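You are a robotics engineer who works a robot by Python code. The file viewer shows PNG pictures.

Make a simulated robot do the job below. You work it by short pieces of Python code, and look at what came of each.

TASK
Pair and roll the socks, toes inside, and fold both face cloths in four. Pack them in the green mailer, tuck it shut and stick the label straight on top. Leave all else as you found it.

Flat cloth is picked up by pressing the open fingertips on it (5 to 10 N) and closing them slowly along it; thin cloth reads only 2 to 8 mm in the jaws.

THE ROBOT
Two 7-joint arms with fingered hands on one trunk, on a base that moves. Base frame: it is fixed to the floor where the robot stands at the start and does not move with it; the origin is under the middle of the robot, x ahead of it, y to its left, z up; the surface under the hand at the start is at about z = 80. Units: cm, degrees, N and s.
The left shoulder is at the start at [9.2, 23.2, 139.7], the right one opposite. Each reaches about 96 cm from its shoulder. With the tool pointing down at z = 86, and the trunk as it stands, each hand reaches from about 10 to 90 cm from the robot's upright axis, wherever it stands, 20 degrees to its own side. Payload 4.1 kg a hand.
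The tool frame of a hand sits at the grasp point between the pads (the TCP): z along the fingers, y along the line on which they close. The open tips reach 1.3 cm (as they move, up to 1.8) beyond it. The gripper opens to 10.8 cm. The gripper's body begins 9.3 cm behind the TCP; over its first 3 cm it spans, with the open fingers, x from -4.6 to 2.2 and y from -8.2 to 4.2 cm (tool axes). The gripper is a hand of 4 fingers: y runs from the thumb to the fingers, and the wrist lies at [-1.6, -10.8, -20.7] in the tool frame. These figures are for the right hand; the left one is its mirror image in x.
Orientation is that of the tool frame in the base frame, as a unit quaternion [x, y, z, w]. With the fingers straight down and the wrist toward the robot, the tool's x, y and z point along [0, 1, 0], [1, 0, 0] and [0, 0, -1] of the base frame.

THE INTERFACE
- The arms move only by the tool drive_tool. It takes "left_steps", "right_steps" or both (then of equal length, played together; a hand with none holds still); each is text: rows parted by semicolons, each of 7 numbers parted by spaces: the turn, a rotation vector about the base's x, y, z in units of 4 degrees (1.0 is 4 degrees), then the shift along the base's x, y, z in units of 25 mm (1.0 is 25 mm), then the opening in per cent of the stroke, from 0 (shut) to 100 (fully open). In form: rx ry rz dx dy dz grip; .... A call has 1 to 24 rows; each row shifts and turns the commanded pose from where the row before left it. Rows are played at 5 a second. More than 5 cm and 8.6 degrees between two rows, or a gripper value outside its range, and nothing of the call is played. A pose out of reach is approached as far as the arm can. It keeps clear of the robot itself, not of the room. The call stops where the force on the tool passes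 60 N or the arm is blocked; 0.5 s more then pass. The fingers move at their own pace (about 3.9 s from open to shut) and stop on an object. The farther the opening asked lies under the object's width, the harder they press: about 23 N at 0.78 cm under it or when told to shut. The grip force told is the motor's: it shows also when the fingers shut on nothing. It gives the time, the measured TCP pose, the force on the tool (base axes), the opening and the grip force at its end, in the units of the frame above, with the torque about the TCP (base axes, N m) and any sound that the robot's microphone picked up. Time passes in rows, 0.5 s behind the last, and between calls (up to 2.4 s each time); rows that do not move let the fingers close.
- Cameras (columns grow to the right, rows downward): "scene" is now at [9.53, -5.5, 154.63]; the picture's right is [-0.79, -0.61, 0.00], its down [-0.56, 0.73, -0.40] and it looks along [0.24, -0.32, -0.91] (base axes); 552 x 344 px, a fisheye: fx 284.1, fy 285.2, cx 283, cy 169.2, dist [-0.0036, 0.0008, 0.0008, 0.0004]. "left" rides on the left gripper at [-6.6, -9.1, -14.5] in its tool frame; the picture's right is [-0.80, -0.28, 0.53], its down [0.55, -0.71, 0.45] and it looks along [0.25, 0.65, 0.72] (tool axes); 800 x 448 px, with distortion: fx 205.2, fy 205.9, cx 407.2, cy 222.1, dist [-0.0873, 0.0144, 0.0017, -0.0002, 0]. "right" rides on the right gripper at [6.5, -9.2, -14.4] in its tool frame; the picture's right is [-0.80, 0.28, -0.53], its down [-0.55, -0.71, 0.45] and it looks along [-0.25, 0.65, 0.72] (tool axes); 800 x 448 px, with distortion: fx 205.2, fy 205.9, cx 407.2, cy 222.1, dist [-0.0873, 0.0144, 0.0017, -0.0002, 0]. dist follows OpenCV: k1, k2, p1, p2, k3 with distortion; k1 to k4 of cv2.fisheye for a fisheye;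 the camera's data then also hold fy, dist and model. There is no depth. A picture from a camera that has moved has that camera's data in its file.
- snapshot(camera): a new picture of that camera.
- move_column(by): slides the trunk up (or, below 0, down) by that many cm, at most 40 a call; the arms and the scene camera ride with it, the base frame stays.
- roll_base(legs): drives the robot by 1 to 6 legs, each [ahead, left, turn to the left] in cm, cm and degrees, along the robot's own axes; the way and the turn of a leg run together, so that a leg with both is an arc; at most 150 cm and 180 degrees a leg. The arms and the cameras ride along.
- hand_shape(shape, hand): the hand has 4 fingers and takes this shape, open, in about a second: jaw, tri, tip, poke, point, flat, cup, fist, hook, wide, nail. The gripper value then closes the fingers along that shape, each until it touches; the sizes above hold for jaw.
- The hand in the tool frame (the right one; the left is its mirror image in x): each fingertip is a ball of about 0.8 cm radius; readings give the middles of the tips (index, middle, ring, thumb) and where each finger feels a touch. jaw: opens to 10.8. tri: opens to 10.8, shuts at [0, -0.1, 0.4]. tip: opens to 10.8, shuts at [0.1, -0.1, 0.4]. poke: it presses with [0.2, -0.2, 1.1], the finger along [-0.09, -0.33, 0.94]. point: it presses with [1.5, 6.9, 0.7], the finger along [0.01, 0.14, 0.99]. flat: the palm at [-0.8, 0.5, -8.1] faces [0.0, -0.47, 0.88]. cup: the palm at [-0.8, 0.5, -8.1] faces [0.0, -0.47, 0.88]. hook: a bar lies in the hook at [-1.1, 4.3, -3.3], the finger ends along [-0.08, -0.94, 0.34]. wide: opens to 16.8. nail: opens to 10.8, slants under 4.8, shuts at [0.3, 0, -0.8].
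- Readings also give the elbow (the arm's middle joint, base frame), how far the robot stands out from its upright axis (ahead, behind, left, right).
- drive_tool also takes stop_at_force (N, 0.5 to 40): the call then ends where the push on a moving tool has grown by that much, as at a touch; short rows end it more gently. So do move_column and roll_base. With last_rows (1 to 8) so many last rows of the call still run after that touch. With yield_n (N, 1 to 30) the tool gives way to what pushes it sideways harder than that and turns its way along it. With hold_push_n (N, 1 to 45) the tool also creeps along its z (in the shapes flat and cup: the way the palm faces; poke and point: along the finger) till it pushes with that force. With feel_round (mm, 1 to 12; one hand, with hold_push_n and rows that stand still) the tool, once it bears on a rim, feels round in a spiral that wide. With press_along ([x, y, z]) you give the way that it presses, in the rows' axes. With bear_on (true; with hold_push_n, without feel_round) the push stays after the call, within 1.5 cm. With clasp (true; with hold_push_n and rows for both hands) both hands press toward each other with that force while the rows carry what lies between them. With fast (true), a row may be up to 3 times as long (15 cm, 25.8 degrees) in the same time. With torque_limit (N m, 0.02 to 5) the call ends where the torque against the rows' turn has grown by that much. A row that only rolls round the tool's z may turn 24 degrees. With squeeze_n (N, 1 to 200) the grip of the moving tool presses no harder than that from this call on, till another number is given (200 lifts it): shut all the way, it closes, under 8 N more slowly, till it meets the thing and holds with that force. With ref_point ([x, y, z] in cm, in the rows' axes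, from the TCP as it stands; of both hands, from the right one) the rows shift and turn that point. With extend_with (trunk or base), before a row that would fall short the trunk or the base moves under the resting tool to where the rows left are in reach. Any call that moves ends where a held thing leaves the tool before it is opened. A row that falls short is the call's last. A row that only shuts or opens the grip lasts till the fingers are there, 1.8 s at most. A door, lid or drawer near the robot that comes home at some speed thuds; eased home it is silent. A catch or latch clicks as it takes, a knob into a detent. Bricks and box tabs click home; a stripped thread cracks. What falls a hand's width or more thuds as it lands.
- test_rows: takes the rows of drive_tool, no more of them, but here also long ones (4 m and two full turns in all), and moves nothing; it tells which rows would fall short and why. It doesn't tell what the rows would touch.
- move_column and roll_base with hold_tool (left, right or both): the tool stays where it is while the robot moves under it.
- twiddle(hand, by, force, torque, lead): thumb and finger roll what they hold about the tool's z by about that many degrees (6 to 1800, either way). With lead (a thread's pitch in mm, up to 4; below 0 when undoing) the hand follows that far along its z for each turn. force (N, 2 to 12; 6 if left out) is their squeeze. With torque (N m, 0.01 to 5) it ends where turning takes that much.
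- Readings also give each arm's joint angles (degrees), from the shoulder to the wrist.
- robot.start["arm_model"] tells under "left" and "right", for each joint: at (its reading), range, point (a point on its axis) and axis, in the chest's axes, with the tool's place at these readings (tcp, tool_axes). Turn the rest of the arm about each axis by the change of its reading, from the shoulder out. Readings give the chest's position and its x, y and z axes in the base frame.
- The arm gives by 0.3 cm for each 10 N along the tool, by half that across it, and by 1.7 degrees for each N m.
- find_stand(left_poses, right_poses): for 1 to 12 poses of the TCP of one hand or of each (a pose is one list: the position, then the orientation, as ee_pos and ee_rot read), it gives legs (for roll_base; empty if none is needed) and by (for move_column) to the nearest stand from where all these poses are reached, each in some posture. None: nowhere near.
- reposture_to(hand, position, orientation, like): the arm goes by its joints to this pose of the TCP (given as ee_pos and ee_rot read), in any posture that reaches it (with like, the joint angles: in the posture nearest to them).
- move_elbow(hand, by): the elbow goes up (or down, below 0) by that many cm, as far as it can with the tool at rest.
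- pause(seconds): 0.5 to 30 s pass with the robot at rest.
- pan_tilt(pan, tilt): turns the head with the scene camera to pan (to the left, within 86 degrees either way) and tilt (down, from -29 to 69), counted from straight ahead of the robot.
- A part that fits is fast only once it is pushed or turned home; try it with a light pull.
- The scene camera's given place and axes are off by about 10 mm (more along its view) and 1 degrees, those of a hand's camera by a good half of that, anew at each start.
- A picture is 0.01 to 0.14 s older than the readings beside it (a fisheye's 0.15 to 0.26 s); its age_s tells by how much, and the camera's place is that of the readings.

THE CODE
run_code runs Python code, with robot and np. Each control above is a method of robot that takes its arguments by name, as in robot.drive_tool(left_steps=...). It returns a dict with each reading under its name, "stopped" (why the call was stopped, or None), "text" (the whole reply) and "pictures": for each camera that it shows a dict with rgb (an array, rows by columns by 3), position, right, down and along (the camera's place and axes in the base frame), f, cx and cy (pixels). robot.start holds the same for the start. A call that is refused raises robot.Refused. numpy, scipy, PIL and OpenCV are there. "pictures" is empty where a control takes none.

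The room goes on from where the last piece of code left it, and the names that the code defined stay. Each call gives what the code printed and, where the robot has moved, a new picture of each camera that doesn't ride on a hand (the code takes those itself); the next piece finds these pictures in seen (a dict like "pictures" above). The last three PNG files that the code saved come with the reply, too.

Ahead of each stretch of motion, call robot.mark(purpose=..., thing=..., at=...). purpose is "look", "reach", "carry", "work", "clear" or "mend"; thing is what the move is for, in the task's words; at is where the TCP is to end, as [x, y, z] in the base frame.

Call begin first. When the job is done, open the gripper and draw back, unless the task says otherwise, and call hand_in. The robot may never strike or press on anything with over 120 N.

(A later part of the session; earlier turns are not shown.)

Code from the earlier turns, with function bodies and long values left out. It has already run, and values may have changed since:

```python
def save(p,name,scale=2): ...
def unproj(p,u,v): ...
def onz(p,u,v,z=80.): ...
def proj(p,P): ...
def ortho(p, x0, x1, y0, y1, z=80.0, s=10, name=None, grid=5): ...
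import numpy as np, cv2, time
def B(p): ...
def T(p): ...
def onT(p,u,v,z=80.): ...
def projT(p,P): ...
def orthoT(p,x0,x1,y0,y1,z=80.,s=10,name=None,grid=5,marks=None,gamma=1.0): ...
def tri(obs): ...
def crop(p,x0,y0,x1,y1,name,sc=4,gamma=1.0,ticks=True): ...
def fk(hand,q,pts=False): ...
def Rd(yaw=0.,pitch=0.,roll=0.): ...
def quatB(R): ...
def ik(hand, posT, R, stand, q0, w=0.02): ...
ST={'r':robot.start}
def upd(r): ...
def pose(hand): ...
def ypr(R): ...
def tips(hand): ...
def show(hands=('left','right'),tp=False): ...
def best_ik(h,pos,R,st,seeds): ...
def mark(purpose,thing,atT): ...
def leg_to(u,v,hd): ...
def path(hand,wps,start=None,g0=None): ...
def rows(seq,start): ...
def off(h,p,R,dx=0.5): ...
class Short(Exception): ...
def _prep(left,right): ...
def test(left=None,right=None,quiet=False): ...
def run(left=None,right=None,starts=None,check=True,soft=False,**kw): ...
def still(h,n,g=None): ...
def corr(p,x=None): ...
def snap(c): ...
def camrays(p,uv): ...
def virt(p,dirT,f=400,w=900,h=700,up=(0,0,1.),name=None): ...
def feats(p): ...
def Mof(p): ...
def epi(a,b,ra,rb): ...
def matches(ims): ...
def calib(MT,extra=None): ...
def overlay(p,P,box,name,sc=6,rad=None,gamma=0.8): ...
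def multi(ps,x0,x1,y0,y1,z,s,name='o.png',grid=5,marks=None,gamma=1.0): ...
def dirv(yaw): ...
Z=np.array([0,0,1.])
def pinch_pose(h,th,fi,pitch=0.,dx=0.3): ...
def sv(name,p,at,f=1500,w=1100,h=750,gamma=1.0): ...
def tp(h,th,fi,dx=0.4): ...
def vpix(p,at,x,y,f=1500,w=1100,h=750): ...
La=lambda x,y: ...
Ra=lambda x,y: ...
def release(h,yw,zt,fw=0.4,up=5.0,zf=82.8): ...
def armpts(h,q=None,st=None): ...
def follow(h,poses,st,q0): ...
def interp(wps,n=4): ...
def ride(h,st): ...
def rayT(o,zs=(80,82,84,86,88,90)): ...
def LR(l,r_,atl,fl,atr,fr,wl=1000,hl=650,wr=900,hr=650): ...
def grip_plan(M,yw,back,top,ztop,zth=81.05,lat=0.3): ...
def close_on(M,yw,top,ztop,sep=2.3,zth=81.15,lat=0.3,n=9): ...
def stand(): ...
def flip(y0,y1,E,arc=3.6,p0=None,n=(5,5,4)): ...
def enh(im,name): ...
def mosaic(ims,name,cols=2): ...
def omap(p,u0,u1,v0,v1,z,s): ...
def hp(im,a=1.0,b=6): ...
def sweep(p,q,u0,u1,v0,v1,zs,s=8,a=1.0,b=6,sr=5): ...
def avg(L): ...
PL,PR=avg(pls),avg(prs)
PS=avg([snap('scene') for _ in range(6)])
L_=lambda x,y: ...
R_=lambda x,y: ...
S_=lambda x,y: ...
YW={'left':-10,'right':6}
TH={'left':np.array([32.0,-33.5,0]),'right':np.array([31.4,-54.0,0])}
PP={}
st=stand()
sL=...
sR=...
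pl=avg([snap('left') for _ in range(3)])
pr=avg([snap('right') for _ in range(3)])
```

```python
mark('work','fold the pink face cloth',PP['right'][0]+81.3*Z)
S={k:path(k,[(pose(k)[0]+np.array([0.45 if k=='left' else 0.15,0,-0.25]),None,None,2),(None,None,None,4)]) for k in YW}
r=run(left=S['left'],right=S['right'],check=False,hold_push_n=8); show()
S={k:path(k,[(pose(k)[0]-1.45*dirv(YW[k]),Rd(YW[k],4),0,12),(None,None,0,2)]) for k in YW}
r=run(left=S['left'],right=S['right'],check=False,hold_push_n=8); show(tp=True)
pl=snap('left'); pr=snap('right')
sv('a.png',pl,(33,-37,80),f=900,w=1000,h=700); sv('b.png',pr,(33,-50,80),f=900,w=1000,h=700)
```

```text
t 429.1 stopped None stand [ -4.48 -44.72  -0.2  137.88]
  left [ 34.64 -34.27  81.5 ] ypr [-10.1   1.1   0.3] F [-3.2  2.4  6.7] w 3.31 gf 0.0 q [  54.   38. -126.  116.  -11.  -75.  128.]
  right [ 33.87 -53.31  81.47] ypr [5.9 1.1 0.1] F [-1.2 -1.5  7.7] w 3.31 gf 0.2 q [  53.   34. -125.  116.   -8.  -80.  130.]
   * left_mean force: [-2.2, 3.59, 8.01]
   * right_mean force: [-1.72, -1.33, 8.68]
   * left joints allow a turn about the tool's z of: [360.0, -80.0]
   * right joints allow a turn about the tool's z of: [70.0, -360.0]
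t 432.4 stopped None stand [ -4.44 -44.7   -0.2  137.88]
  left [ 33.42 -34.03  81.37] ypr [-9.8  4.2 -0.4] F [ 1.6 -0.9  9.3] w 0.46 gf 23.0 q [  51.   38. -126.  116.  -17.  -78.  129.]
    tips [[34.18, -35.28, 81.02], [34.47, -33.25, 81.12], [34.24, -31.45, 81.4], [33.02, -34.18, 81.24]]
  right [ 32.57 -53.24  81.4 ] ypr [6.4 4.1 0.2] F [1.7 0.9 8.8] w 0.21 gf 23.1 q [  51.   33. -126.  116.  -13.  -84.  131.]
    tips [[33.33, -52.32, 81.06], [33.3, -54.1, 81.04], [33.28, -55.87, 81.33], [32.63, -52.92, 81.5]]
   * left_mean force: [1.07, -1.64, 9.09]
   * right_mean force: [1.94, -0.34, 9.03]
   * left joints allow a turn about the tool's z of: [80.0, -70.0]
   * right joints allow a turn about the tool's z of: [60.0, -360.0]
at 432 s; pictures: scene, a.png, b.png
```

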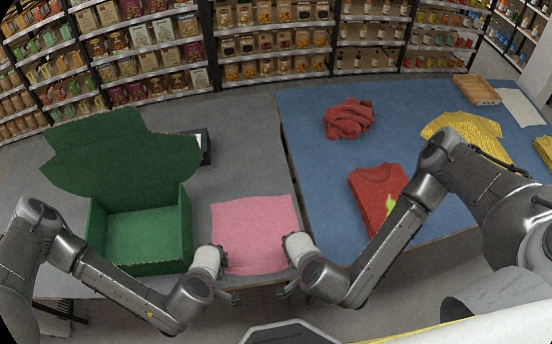

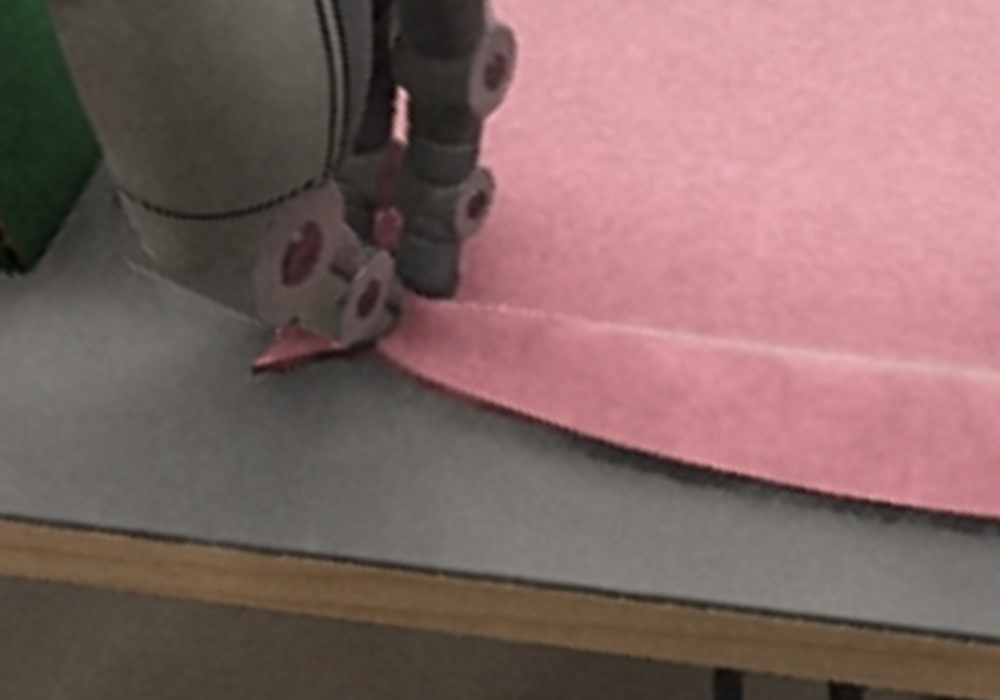

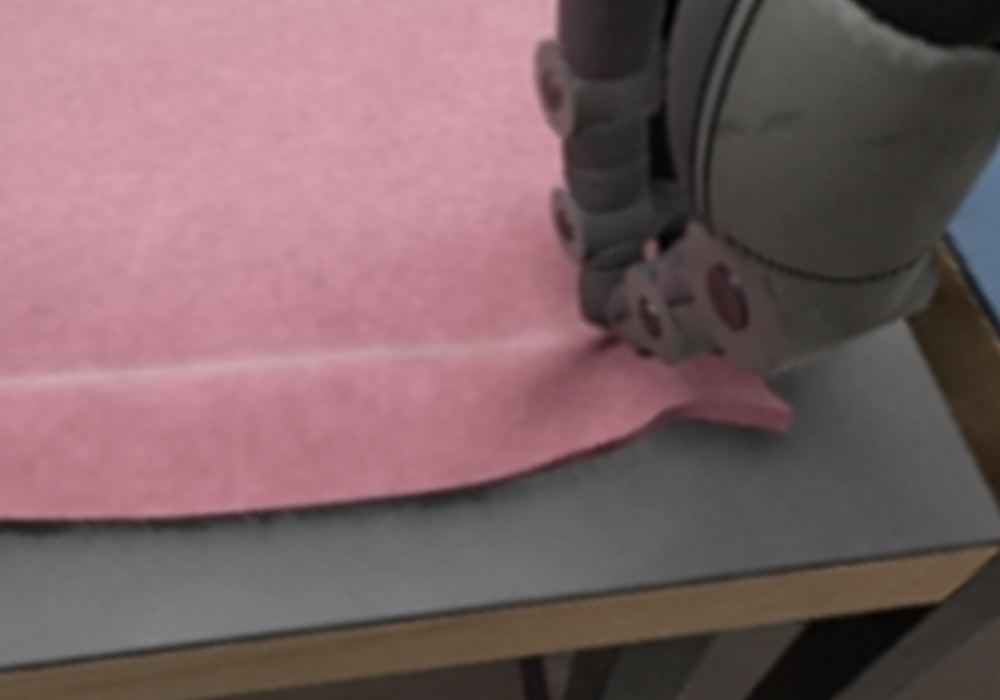

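```python
b0={k:pose(k)[0].copy() for k in YW}
S={k:path(k,[(b0[k]+np.array([0.2,0,3.0]),Rd(YW[k],0),0,5)]) for k in YW}
r=run(left=S['left'],right=S['right'],soft=True); show(tp=True)
pl=snap('left'); pr=snap('right')
sv('a.png',pl,(33,-37,82),f=900,w=1000,h=700); sv('b.png',pr,(33,-50,82),f=900,w=1000,h=700)
```

```text
STOPPED stopped in row 3 (right hand): the held thing left the tool; the commanded pose is now the measured one
t 433.4 stopped stopped in row 3 (right hand): the held thing left the tool; the commanded pose is now the measured one stand [ -4.3  -44.71  -0.2  137.86]
  left [ 33.4  -33.88  82.71] ypr [-10.1   1.7   0. ] F [-1.7  0.4 -1.4] w 0.1 gf 22.2 q [  53.   39. -126.  119.  -13.  -78.  126.]
    tips [[34.02, -35.03, 82.23], [34.49, -33.02, 82.35], [34.04, -31.27, 82.67], [33.0, -34.04, 82.6]]
  right [ 32.68 -53.41  82.61] ypr [ 5.8  1.8 -0. ] F [-0.4 -0.2 -1.3] w 0.0 gf 20.6 q [  52.   35. -124.  119.   -9.  -84.  129.]
    tips [[33.19, -52.17, 82.17], [32.75, -54.38, 82.54], [32.99, -56.06, 82.52], [33.05, -52.9, 82.72]]
   * left joints allow a turn about the tool's z of: [360.0, -70.0]
   * right joints allow a turn about the tool's z of: [60.0, -360.0]
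   * stopped in row 3 (right hand): the held thing left the tool; the commanded pose is now the measured one
at 433 s; pictures: scene, a.png, b.png
```

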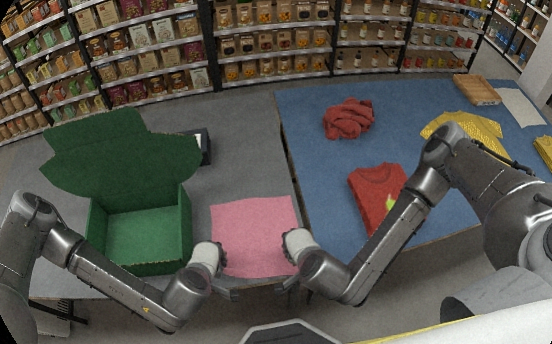

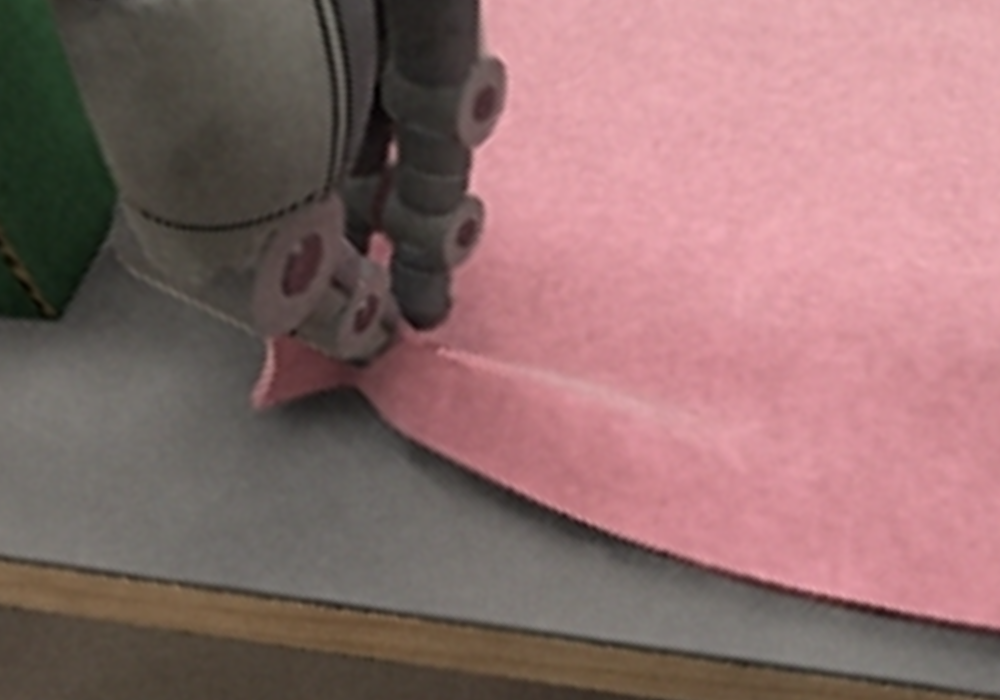

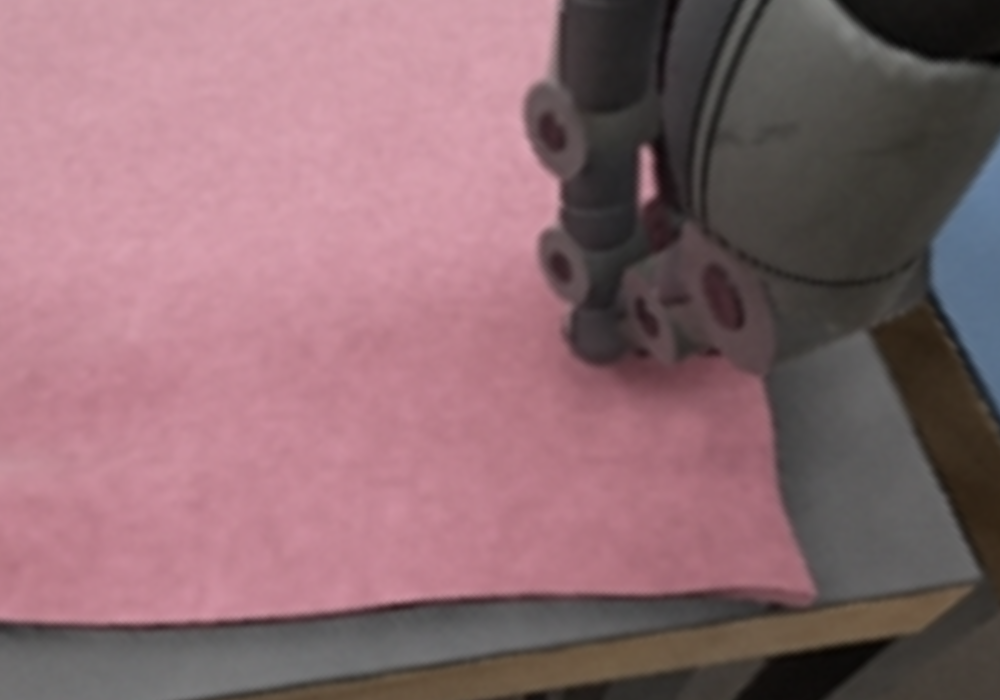

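```python
mark('mend','pinch the pink face cloth anew',(33,-53.4,82))
S={k:path(k,[(np.array([33.0,pose(k)[0][1],82.5]),Rd(YW[k],2),50,8),(None,None,None,1)]) for k in YW}
r=run(left=S['left'],right=S['right'],soft=True); show(tp=True)
pl=snap('left'); pr=snap('right'); ps=snap('scene')
orthoT(pl,24,58,-62,-26,80.3,22,'a.png',marks=tips('left')); orthoT(pr,24,58,-62,-26,80.3,22,'b.png',marks=tips('right'))
```

```text
t 438.0 stopped None stand [ -4.31 -44.7   -0.2  137.87]
  left [ 32.94 -33.87  82.49] ypr [-10.1   1.7   0. ] F [-0.7  0.9  0. ] w 5.28 gf 0.2 q [  52.   39. -126.  119.  -14.  -78.  126.]
    tips [[36.28, -35.5, 82.19], [36.66, -33.56, 82.2], [36.86, -31.78, 82.53], [29.55, -32.96, 82.16]]
  right [ 32.99 -53.4   82.51] ypr [ 5.8  1.8 -0. ] F [-1.9  1.1 -0.5] w 5.28 gf 0.0 q [  52.   35. -124.  119.   -9.  -84.  129.]
    tips [[36.36, -52.15, 82.19], [36.62, -53.93, 82.19], [36.77, -55.86, 82.6], [29.57, -54.02, 82.13]]
   * left joints allow a turn about the tool's z of: [360.0, -70.0]
   * right joints allow a turn about the tool's z of: [60.0, -360.0]
at 438 s; pictures: scene, a.png, b.png
```

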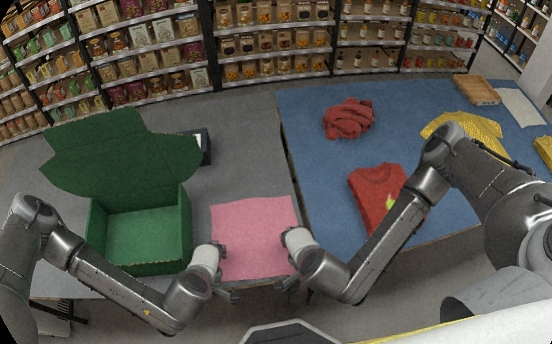

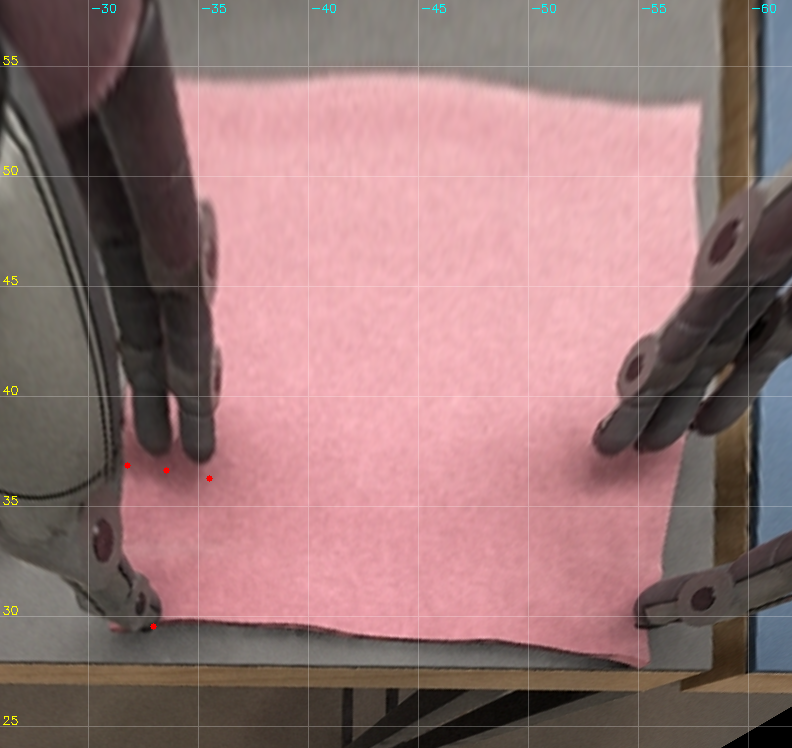

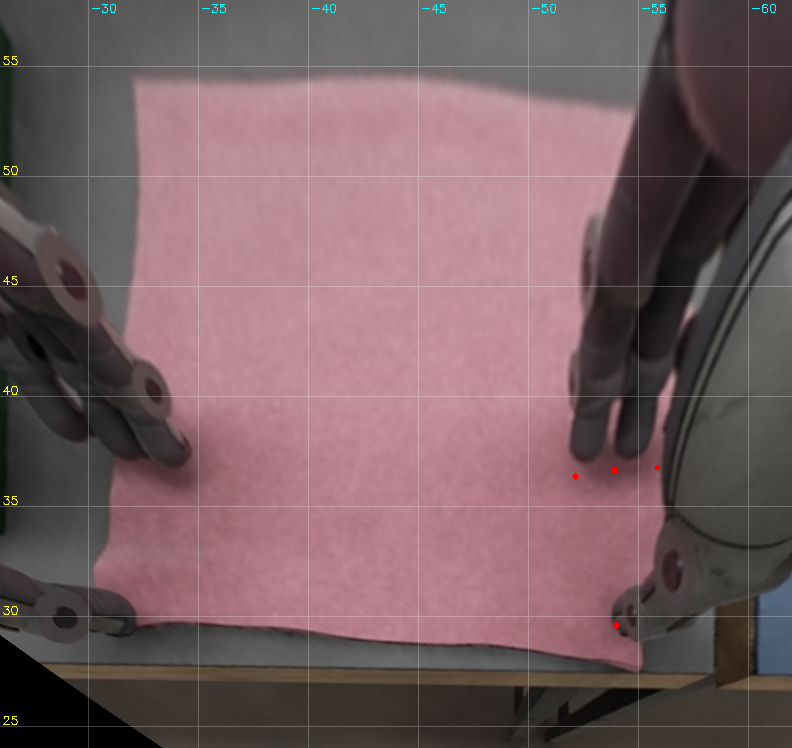

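```python
TH={'left':np.array([31.0,-33.4,0]),'right':np.array([29.3,-53.4,0])}
S={}
for k in YW:
    c,_,g=pinch_pose(k,TH[k],TH[k]+6.6*dirv(YW[k]),2); S[k]=path(k,[(c+82.1*Z,Rd(YW[k],2),g,3),(c+81.6*Z,None,None,2)])
r=run(left=S['left'],right=S['right'])
r=run(left=still('left',5),right=still('right',5),check=False,hold_push_n=9); show(tp=True)
S={k:path(k,[(pose(k)[0]+0.3*dirv(YW[k]),Rd(YW[k],5),0,16),(None,None,0,2)]) for k in YW}
r=run(left=S['left'],right=S['right'],check=False,hold_push_n=9); show(tp=True)
pl=snap('left'); pr=snap('right')
sv('a.png',pl,(33,-37,80),f=900,w=1000,h=700); sv('b.png',pr,(33,-50,80),f=900,w=1000,h=700)
```

```text
t 440.6 stopped None stand [ -4.47 -44.72  -0.2  137.89]
  left [ 34.24 -34.32  81.53] ypr [-10.1   1.8  -0. ] F [-1.2  0.   9.5] w 5.25 gf 0.1 q [  52.   38. -124.  116.  -13.  -76.  126.]
    tips [[37.36, -35.67, 81.19], [37.62, -33.94, 81.2], [38.16, -32.22, 81.58], [30.9, -33.38, 81.16]]
  right [ 32.59 -52.75  81.5 ] ypr [ 6.4  1.8 -0.3] F [-1.1 -1.2  8.9] w 5.25 gf 0.0 q [  51.   33. -124.  117.  -10.  -83.  128.]
    tips [[35.84, -51.48, 81.23], [36.06, -53.37, 81.27], [36.25, -55.14, 81.65], [29.23, -53.38, 81.09]]
   * left_mean force: [-1.12, 0.48, 6.7]
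   * right_mean force: [-1.36, -0.2, 5.61]
   * left joints allow a turn about the tool's z of: [350.0, -70.0]
   * right joints allow a turn about the tool's z of: [60.0, -360.0]
t 444.7 stopped None stand [ -4.55 -44.7   -0.2  137.88]
  left [ 34.51 -34.44  81.35] ypr [-9.8  5.7 -0.1] F [-3.6  0.9 10.8] w 0.99 gf 23.1 q [  50.   38. -124.  114.  -17.  -78.  127.]
    tips [[35.7, -35.59, 81.08], [36.06, -33.66, 81.07], [35.88, -31.88, 81.33], [34.1, -34.58, 81.35]]
  right [ 32.89 -52.67  81.21] ypr [5.9 5.8 0.5] F [-1.8  1.6  9. ] w 1.28 gf 22.9 q [  49.   33. -124.  114.  -14.  -85.  130.]
    tips [[34.2, -51.7, 81.09], [34.51, -53.53, 81.06], [34.29, -55.26, 81.28], [32.56, -52.58, 81.1]]
   * left_mean force: [-2.52, 2.15, 10.14]
   * right_mean force: [-1.02, 2.13, 8.91]
   * left joints allow a turn about the tool's z of: [80.0, -70.0]
   * right joints allow a turn about the tool's z of: [60.0, -90.0]
at 445 s; pictures: scene, a.png, b.png
```

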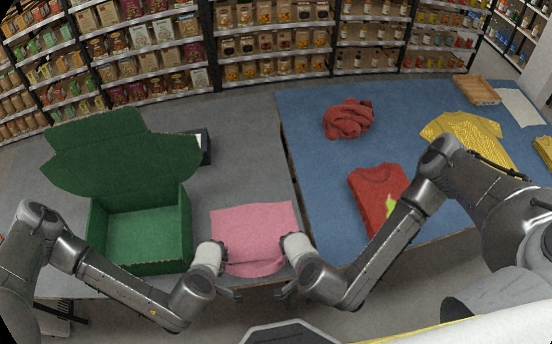

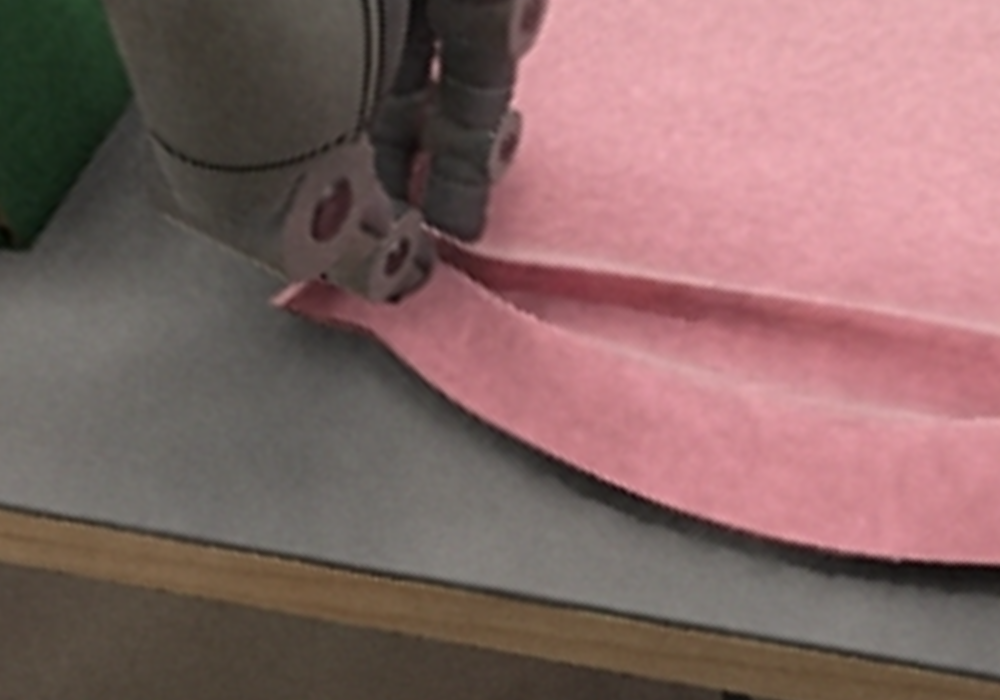

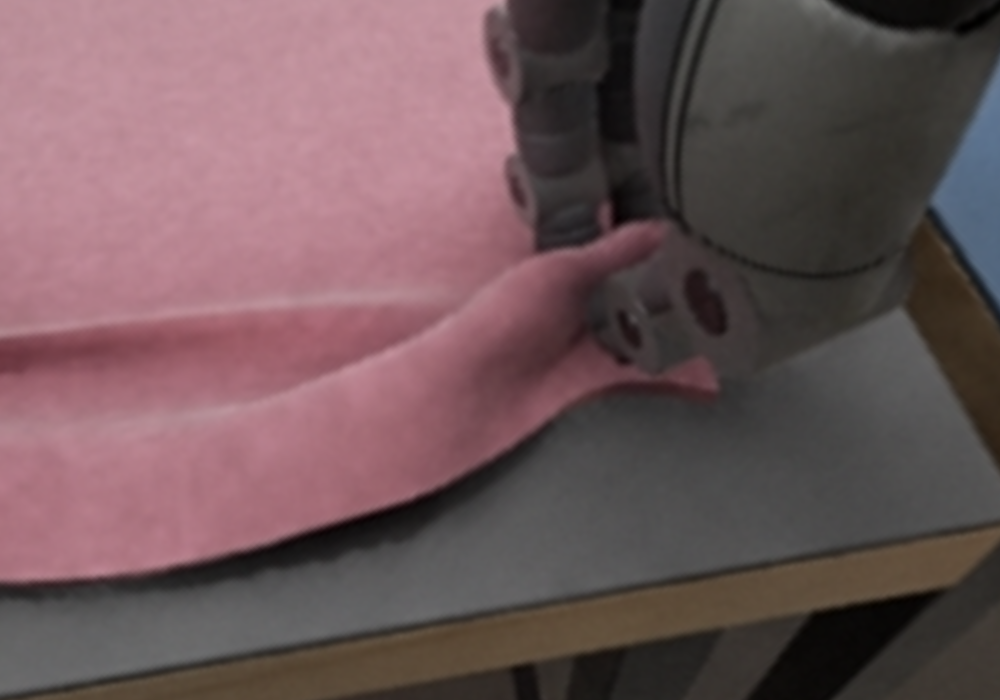

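```python
mark('work','fold the pink face cloth',(39.5,-53.5,83))
b0={k:pose(k)[0].copy() for k in YW}; print(b0)
TO={'left':np.array([34.3,-34.3,91.0]),'right':np.array([33.2,-53.0,91.0])}
S={k:path(k,[(b0[k]+np.array([0,0,2.5]),Rd(YW[k],0),0,4),(TO[k],Rd(YW[k],-18),0,6)]) for k in YW}
r=run(left=S['left'],right=S['right'],soft=True); show()
pl=snap('left'); pr=snap('right'); ps=snap('scene')
sv('a.png',pl,(38,-45,84),f=650,w=1000,h=700); sv('b.png',pr,(38,-42,84),f=650,w=1000,h=700); orthoT(ps,24,58,-62,-26,80.3,22,'c.png')
```

```text
{'left': array([ 34.51, -34.44,  81.35]), 'right': array([ 32.89, -52.67,  81.21])}
t 447.2 stopped None stand [ -4.21 -44.71  -0.2  137.83]
  left [ 34.38 -34.17  90.56] ypr [-10.  -18.4   0.1] F [-1.8 -1.4 -3.3] w 0.46 gf 23.1 q [  68.   44. -118.  132.   21.  -69.  115.]
  right [ 33.39 -53.04  90.63] ypr [  6.  -18.3  -0.3] F [-1.8  2.6 -2.2] w 0.83 gf 23.0 q [  65.   41. -115.  132.   24.  -75.  118.]
   * left joints allow a turn about the tool's z of: [360.0, -70.0]
   * right joints allow a turn about the tool's z of: [70.0, -310.0]
at 448 s; pictures: scene, a.png, b.png, c.png
```

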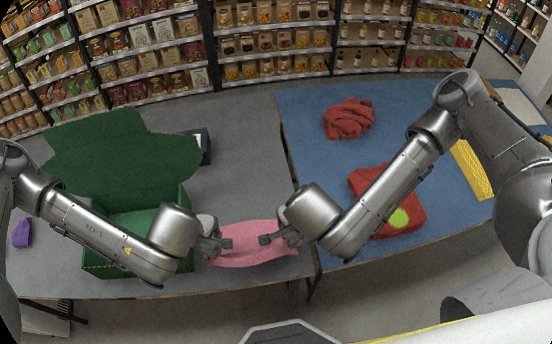

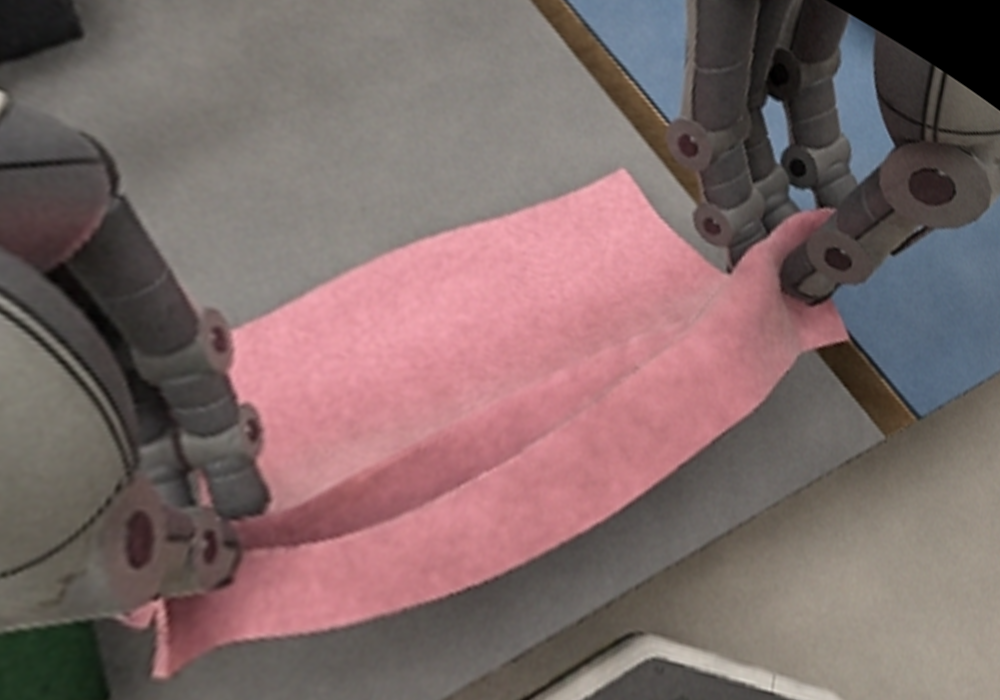

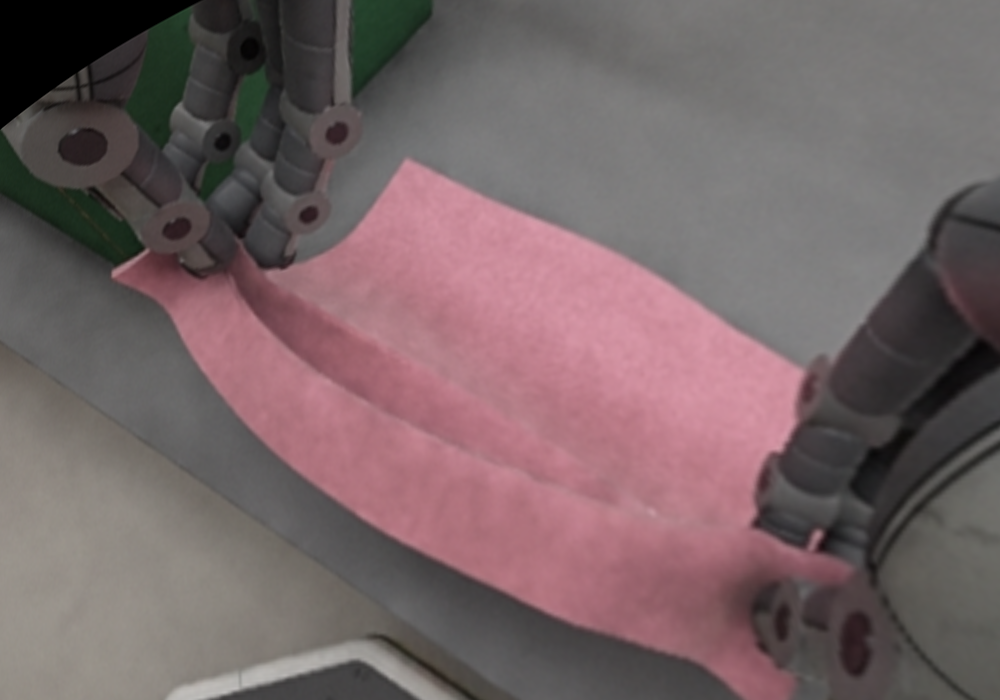

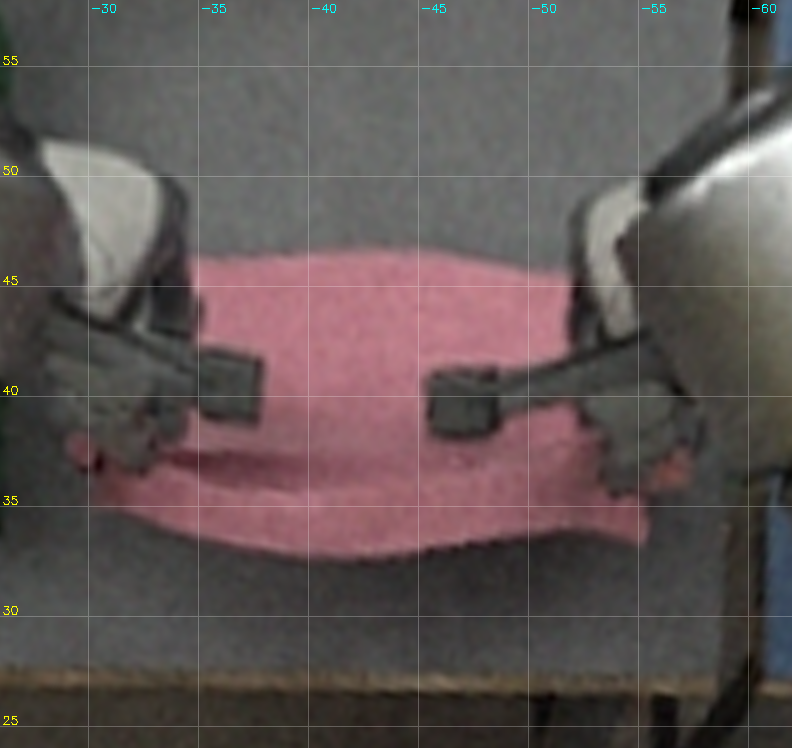

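```python
FL=onT(*vpix(pr,(38,-42,84),408,160,650,1000,700),80.3); FR=onT(*vpix(pl,(38,-45,84),625,170,650,1000,700),80.3); print(FL,FR)
mid=(FL[1]+FR[1])/2+0.3
E={'left':np.array([FL[0]-6.2,mid+9.5,83.6]),'right':np.array([FR[0]-6.2,mid-9.5,83.6])}; print(E)
S={}
for k in YW:
    b=pose(k)[0]; m=b+(E[k]-b)*np.array([0.65,0.65,0.35])
    S[k]=path(k,[(m,Rd(YW[k],-38),0,5),(E[k],Rd(YW[k],-50),0,6)])
st=stand(); q,e,a=ik('left',E['left'],Rd(-10,-50),st,ST['r']['left_joint angles']); print(e,q.round(0),armpts('left',q,st)[0][3:].round(0).tolist())
test(left=S['left'],right=S['right'])
```

```text
[ 46.36 -31.44  80.3 ] [ 45.59 -56.73  80.3 ]
{'left': array([ 40.16, -34.28,  83.6 ]), 'right': array([ 39.39, -53.28,  83.6 ])}
0.0009515504942588608 [ 62.  34. -99.  96.  77. -64.  68.] [[37.0, -8.0, 124.0], [41.0, -16.0, 118.0], [49.0, -34.0, 105.0], [48.0, -34.0, 100.0]]
TEST(11 of 11 rows): every row is in reach
at 448 s; pictures: scene
```

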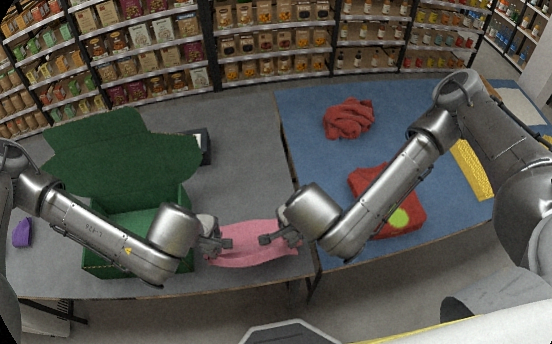

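```python
S={}
for k in YW:
    b=pose(k)[0]; m=b+(E[k]-b)*np.array([0.65,0.65,0.35])
    S[k]=path(k,[(m,Rd(YW[k],-35),0,5),(E[k],Rd(YW[k],-43),0,6)])
r=run(left=S['left'],right=S['right'],soft=True); show(tp=True)
pl=snap('left'); pr=snap('right'); ps=snap('scene')
sv('a.png',pl,(39,-47,82),f=750,w=1000,h=700); sv('b.png',pr,(39,-40,82),f=750,w=1000,h=700); orthoT(ps,24,58,-62,-26,80.3,22,'c.png')
```

```text
t 450.5 stopped None stand [ -4.1  -44.73  -0.2  137.88]
  left [ 40.26 -34.34  83.64] ypr [ -9.9 -43.    0. ] F [-1.4 -0.2 -0.4] w 0.42 gf 23.3 q [  75.   33. -118.  103.   71.  -47.   83.]
    tips [[40.59, -35.42, 82.51], [40.88, -33.55, 82.55], [41.01, -31.69, 83.23], [39.77, -34.48, 83.89]]
  right [ 39.32 -53.28  83.61] ypr [  6. -43.   0.] F [0.2 3.1 0.1] w 0.74 gf 23.2 q [  70.   34. -112.  104.   68.  -52.   87.]
    tips [[39.79, -52.49, 82.51], [40.11, -54.24, 82.45], [40.14, -55.88, 83.08], [38.89, -53.1, 83.89]]
   * left joints allow a turn about the tool's z of: [120.0, -40.0]
   * right joints allow a turn about the tool's z of: [40.0, -130.0]
at 451 s; pictures: scene, a.png, b.png, c.png
```

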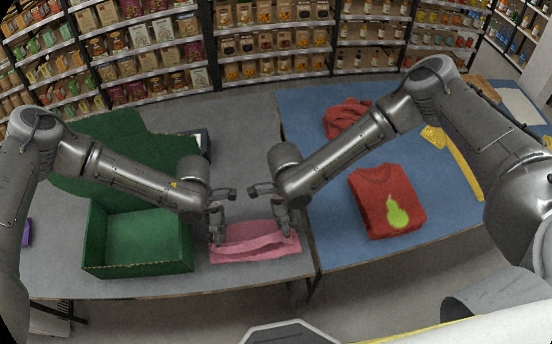

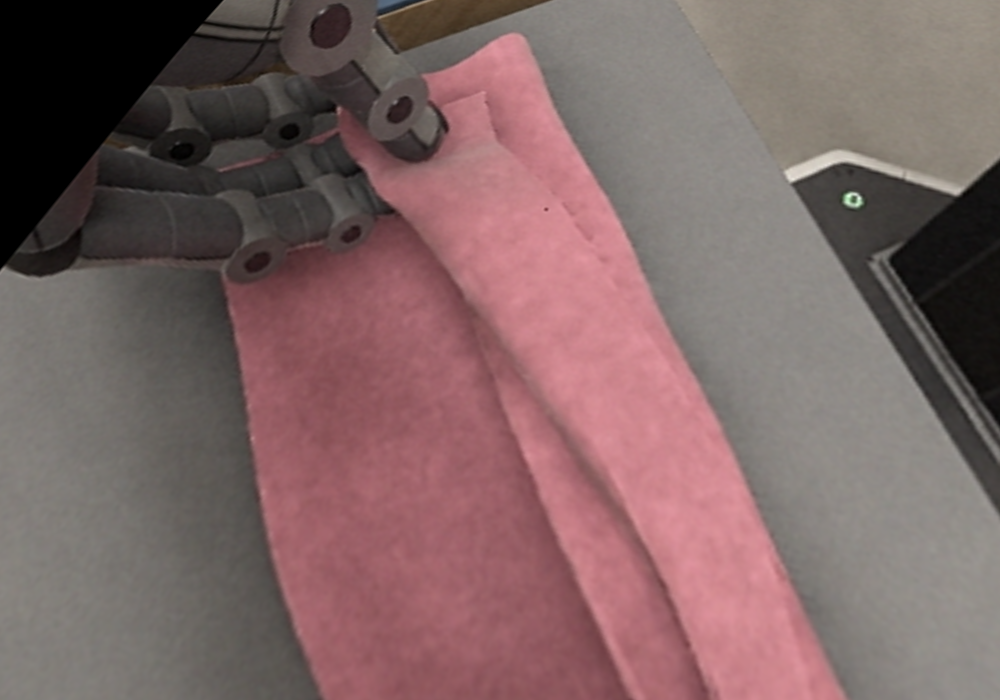

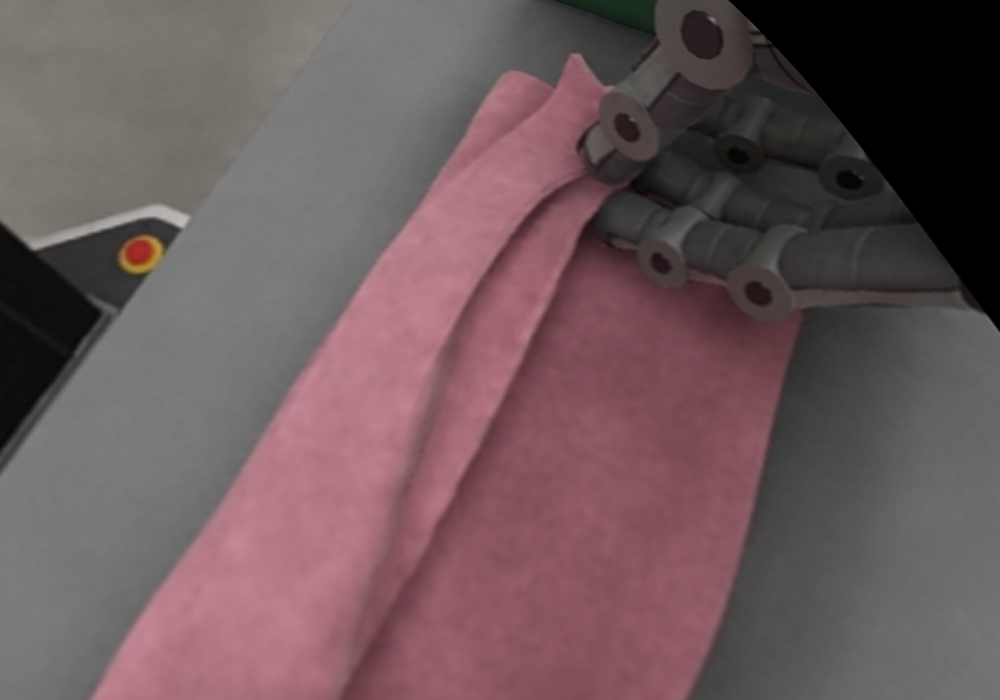

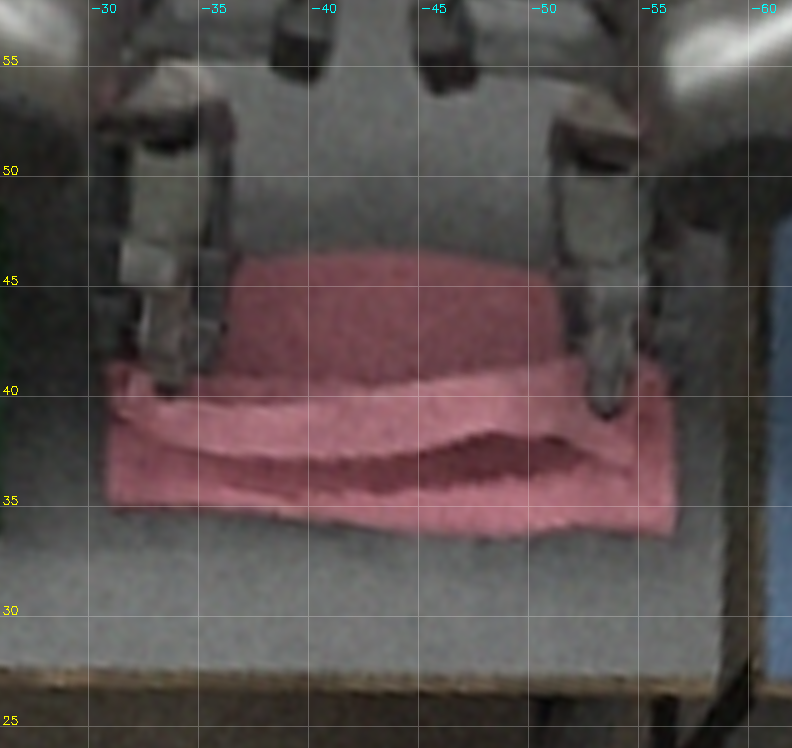

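```python
FI={k:tips(k)[:2].mean(0) for k in YW}; print(FI)
S={}
for k in YW:
    d=dirv(YW[k]); f=FI[k]+np.array([0.3,0,0])
    Q=tp(k,f-3.4*d+3.6*Z,f,dx=0.05)
    S[k]=path(k,[(*Q,8),(None,None,None,1)]); print(k,Q[0],ypr(Q[1]),Q[2])
r=run(left=S['left'],right=S['right'],soft=True); show(tp=True)
pl=snap('left'); pr=snap('right'); ps=snap('scene')
sv('a.png',pl,(39,-47,82),f=750,w=1000,h=700); sv('b.png',pr,(39,-40,82),f=750,w=1000,h=700); orthoT(ps,24,58,-62,-26,80.3,22,'c.png')
```

```text
{'left': array([ 40.74, -34.48,  82.53]), 'right': array([ 39.95, -53.37,  82.48])}
left [ 39.62 -34.28  84.59] [-10.   -46.64   0.  ] 32.42377186348125
right [ 38.82 -53.47  84.54] [  6.   -46.64   0.  ] 32.42377186348126
t 452.9 stopped None stand [ -4.12 -44.72  -0.2  137.88]
  left [ 39.59 -34.26  84.53] ypr [-10.  -46.2   0. ] F [ 0.6  1.6 -1.7] w 3.36 gf 0.0 q [  76.   33. -117.  103.   77.  -48.   79.]
    tips [[40.81, -35.39, 82.48], [41.2, -33.54, 82.43], [41.72, -31.76, 82.66], [37.7, -33.73, 86.11]]
  right [ 38.8  -53.56  84.51] ypr [  5.9 -46.6   0.2] F [-0.6  1.5 -1.7] w 3.33 gf 0.0 q [  71.   34. -111.  104.   74.  -53.   83.]
    tips [[40.08, -52.5, 82.45], [40.39, -54.42, 82.49], [40.85, -56.06, 82.57], [36.8, -53.97, 86.27]]
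   * left joints allow a turn about the tool's z of: [120.0, -40.0]
   * right joints allow a turn about the tool's z of: [40.0, -120.0]
at 453 s; pictures: scene, a.png, b.png, c.png
```

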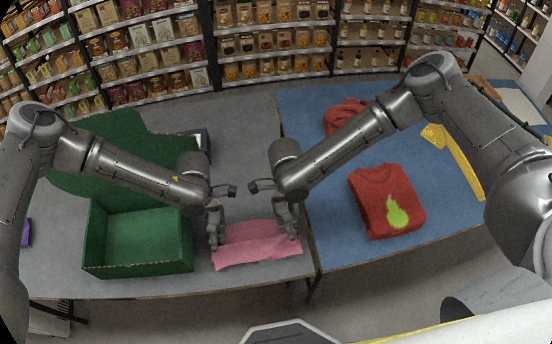

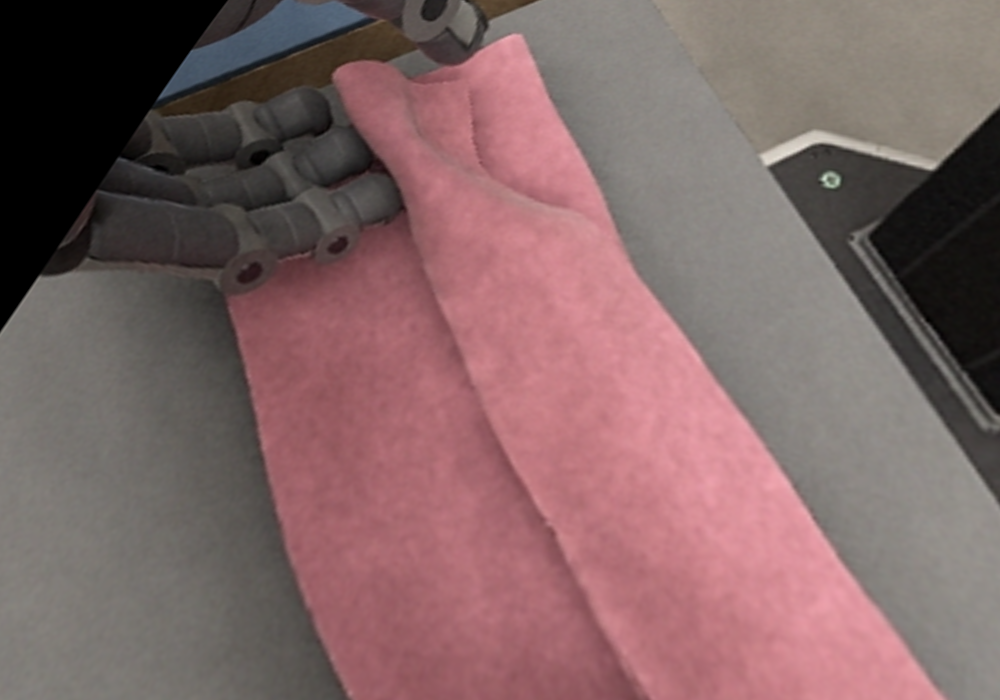

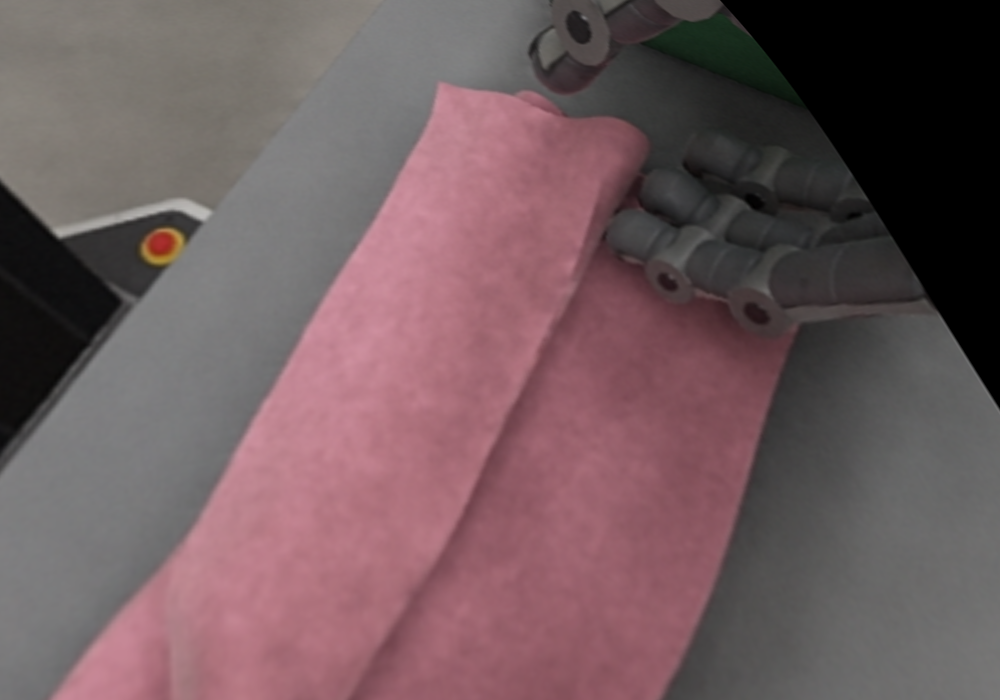

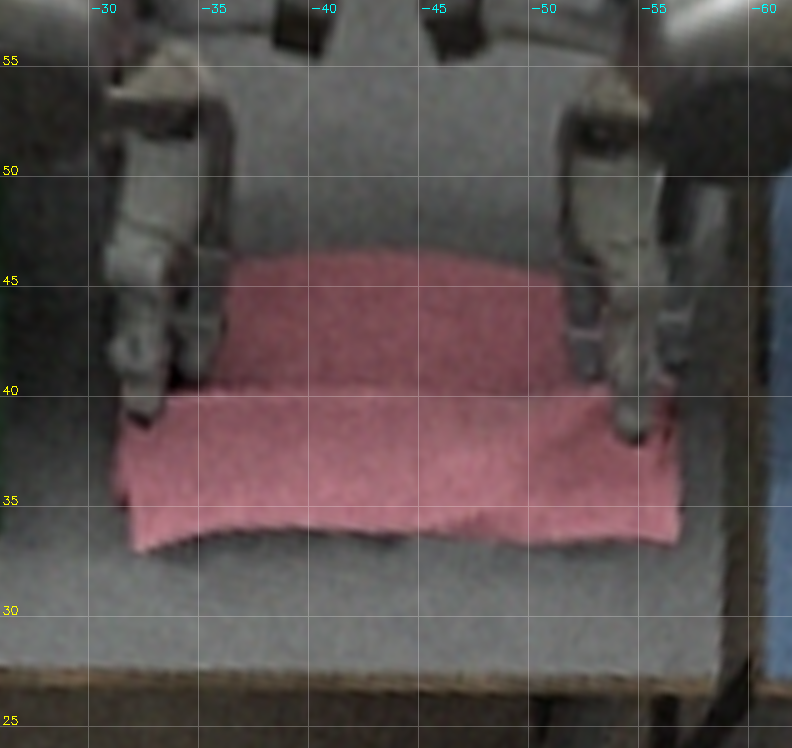

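```python
mark('mend','turn the pink cloth\'s edge over',(34,-53,84))
S={}
for k in YW:
    b=pose(k)[0]; d=dirv(YW[k]); vv={'left':-34.2,'right':-52.0}[k]
    S[k]=path(k,[(b+np.array([1.2,0,2.0]),Rd(YW[k],-36),36,3),(np.array([37.0,vv,87.3]),Rd(YW[k],-8),42,5),(np.array([33.6,vv,85.8]),Rd(YW[k],12),44,4)])
r=run(left=S['left'],right=S['right'],soft=True); show(tp=True)
pl=avg([snap('left') for _ in range(2)]); pr=avg([snap('right') for _ in range(2)]); ps=snap('scene')
enh(sv(None,pl,(35,-43,82),f=750,w=1200,h=700)[0],'a.png'); enh(sv(None,pr,(35,-44,82),f=750,w=1200,h=700)[0],'b.png'); orthoT(ps,24,58,-62,-26,81.3,22,'c.png')
```

```text
t 455.8 stopped None stand [ -4.39 -44.67  -0.2  137.81]
  left [ 33.55 -34.09  85.82] ypr [-10.   12.    0.1] F [-0.5  0.3 -0.8] w 4.67 gf 0.0 q [  50.   40. -125.  121.  -24.  -87.  126.]
    tips [[36.47, -35.47, 86.07], [36.86, -33.66, 86.05], [37.12, -31.84, 86.42], [30.56, -33.29, 84.9]]
  right [ 33.55 -51.98  85.89] ypr [ 5.8 11.9 -0.3] F [-0.9  0.6 -0.8] w 4.67 gf 0.0 q [  51.   32. -125.  120.  -17.  -94.  129.]
    tips [[36.56, -50.76, 86.22], [36.81, -52.61, 86.1], [36.96, -54.48, 86.6], [30.56, -52.54, 84.92]]
   * left joints allow a turn about the tool's z of: [90.0, -50.0]
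   * right joints allow a turn about the tool's z of: [40.0, -300.0]
at 456 s; pictures: scene, a.png, b.png, c.png
```

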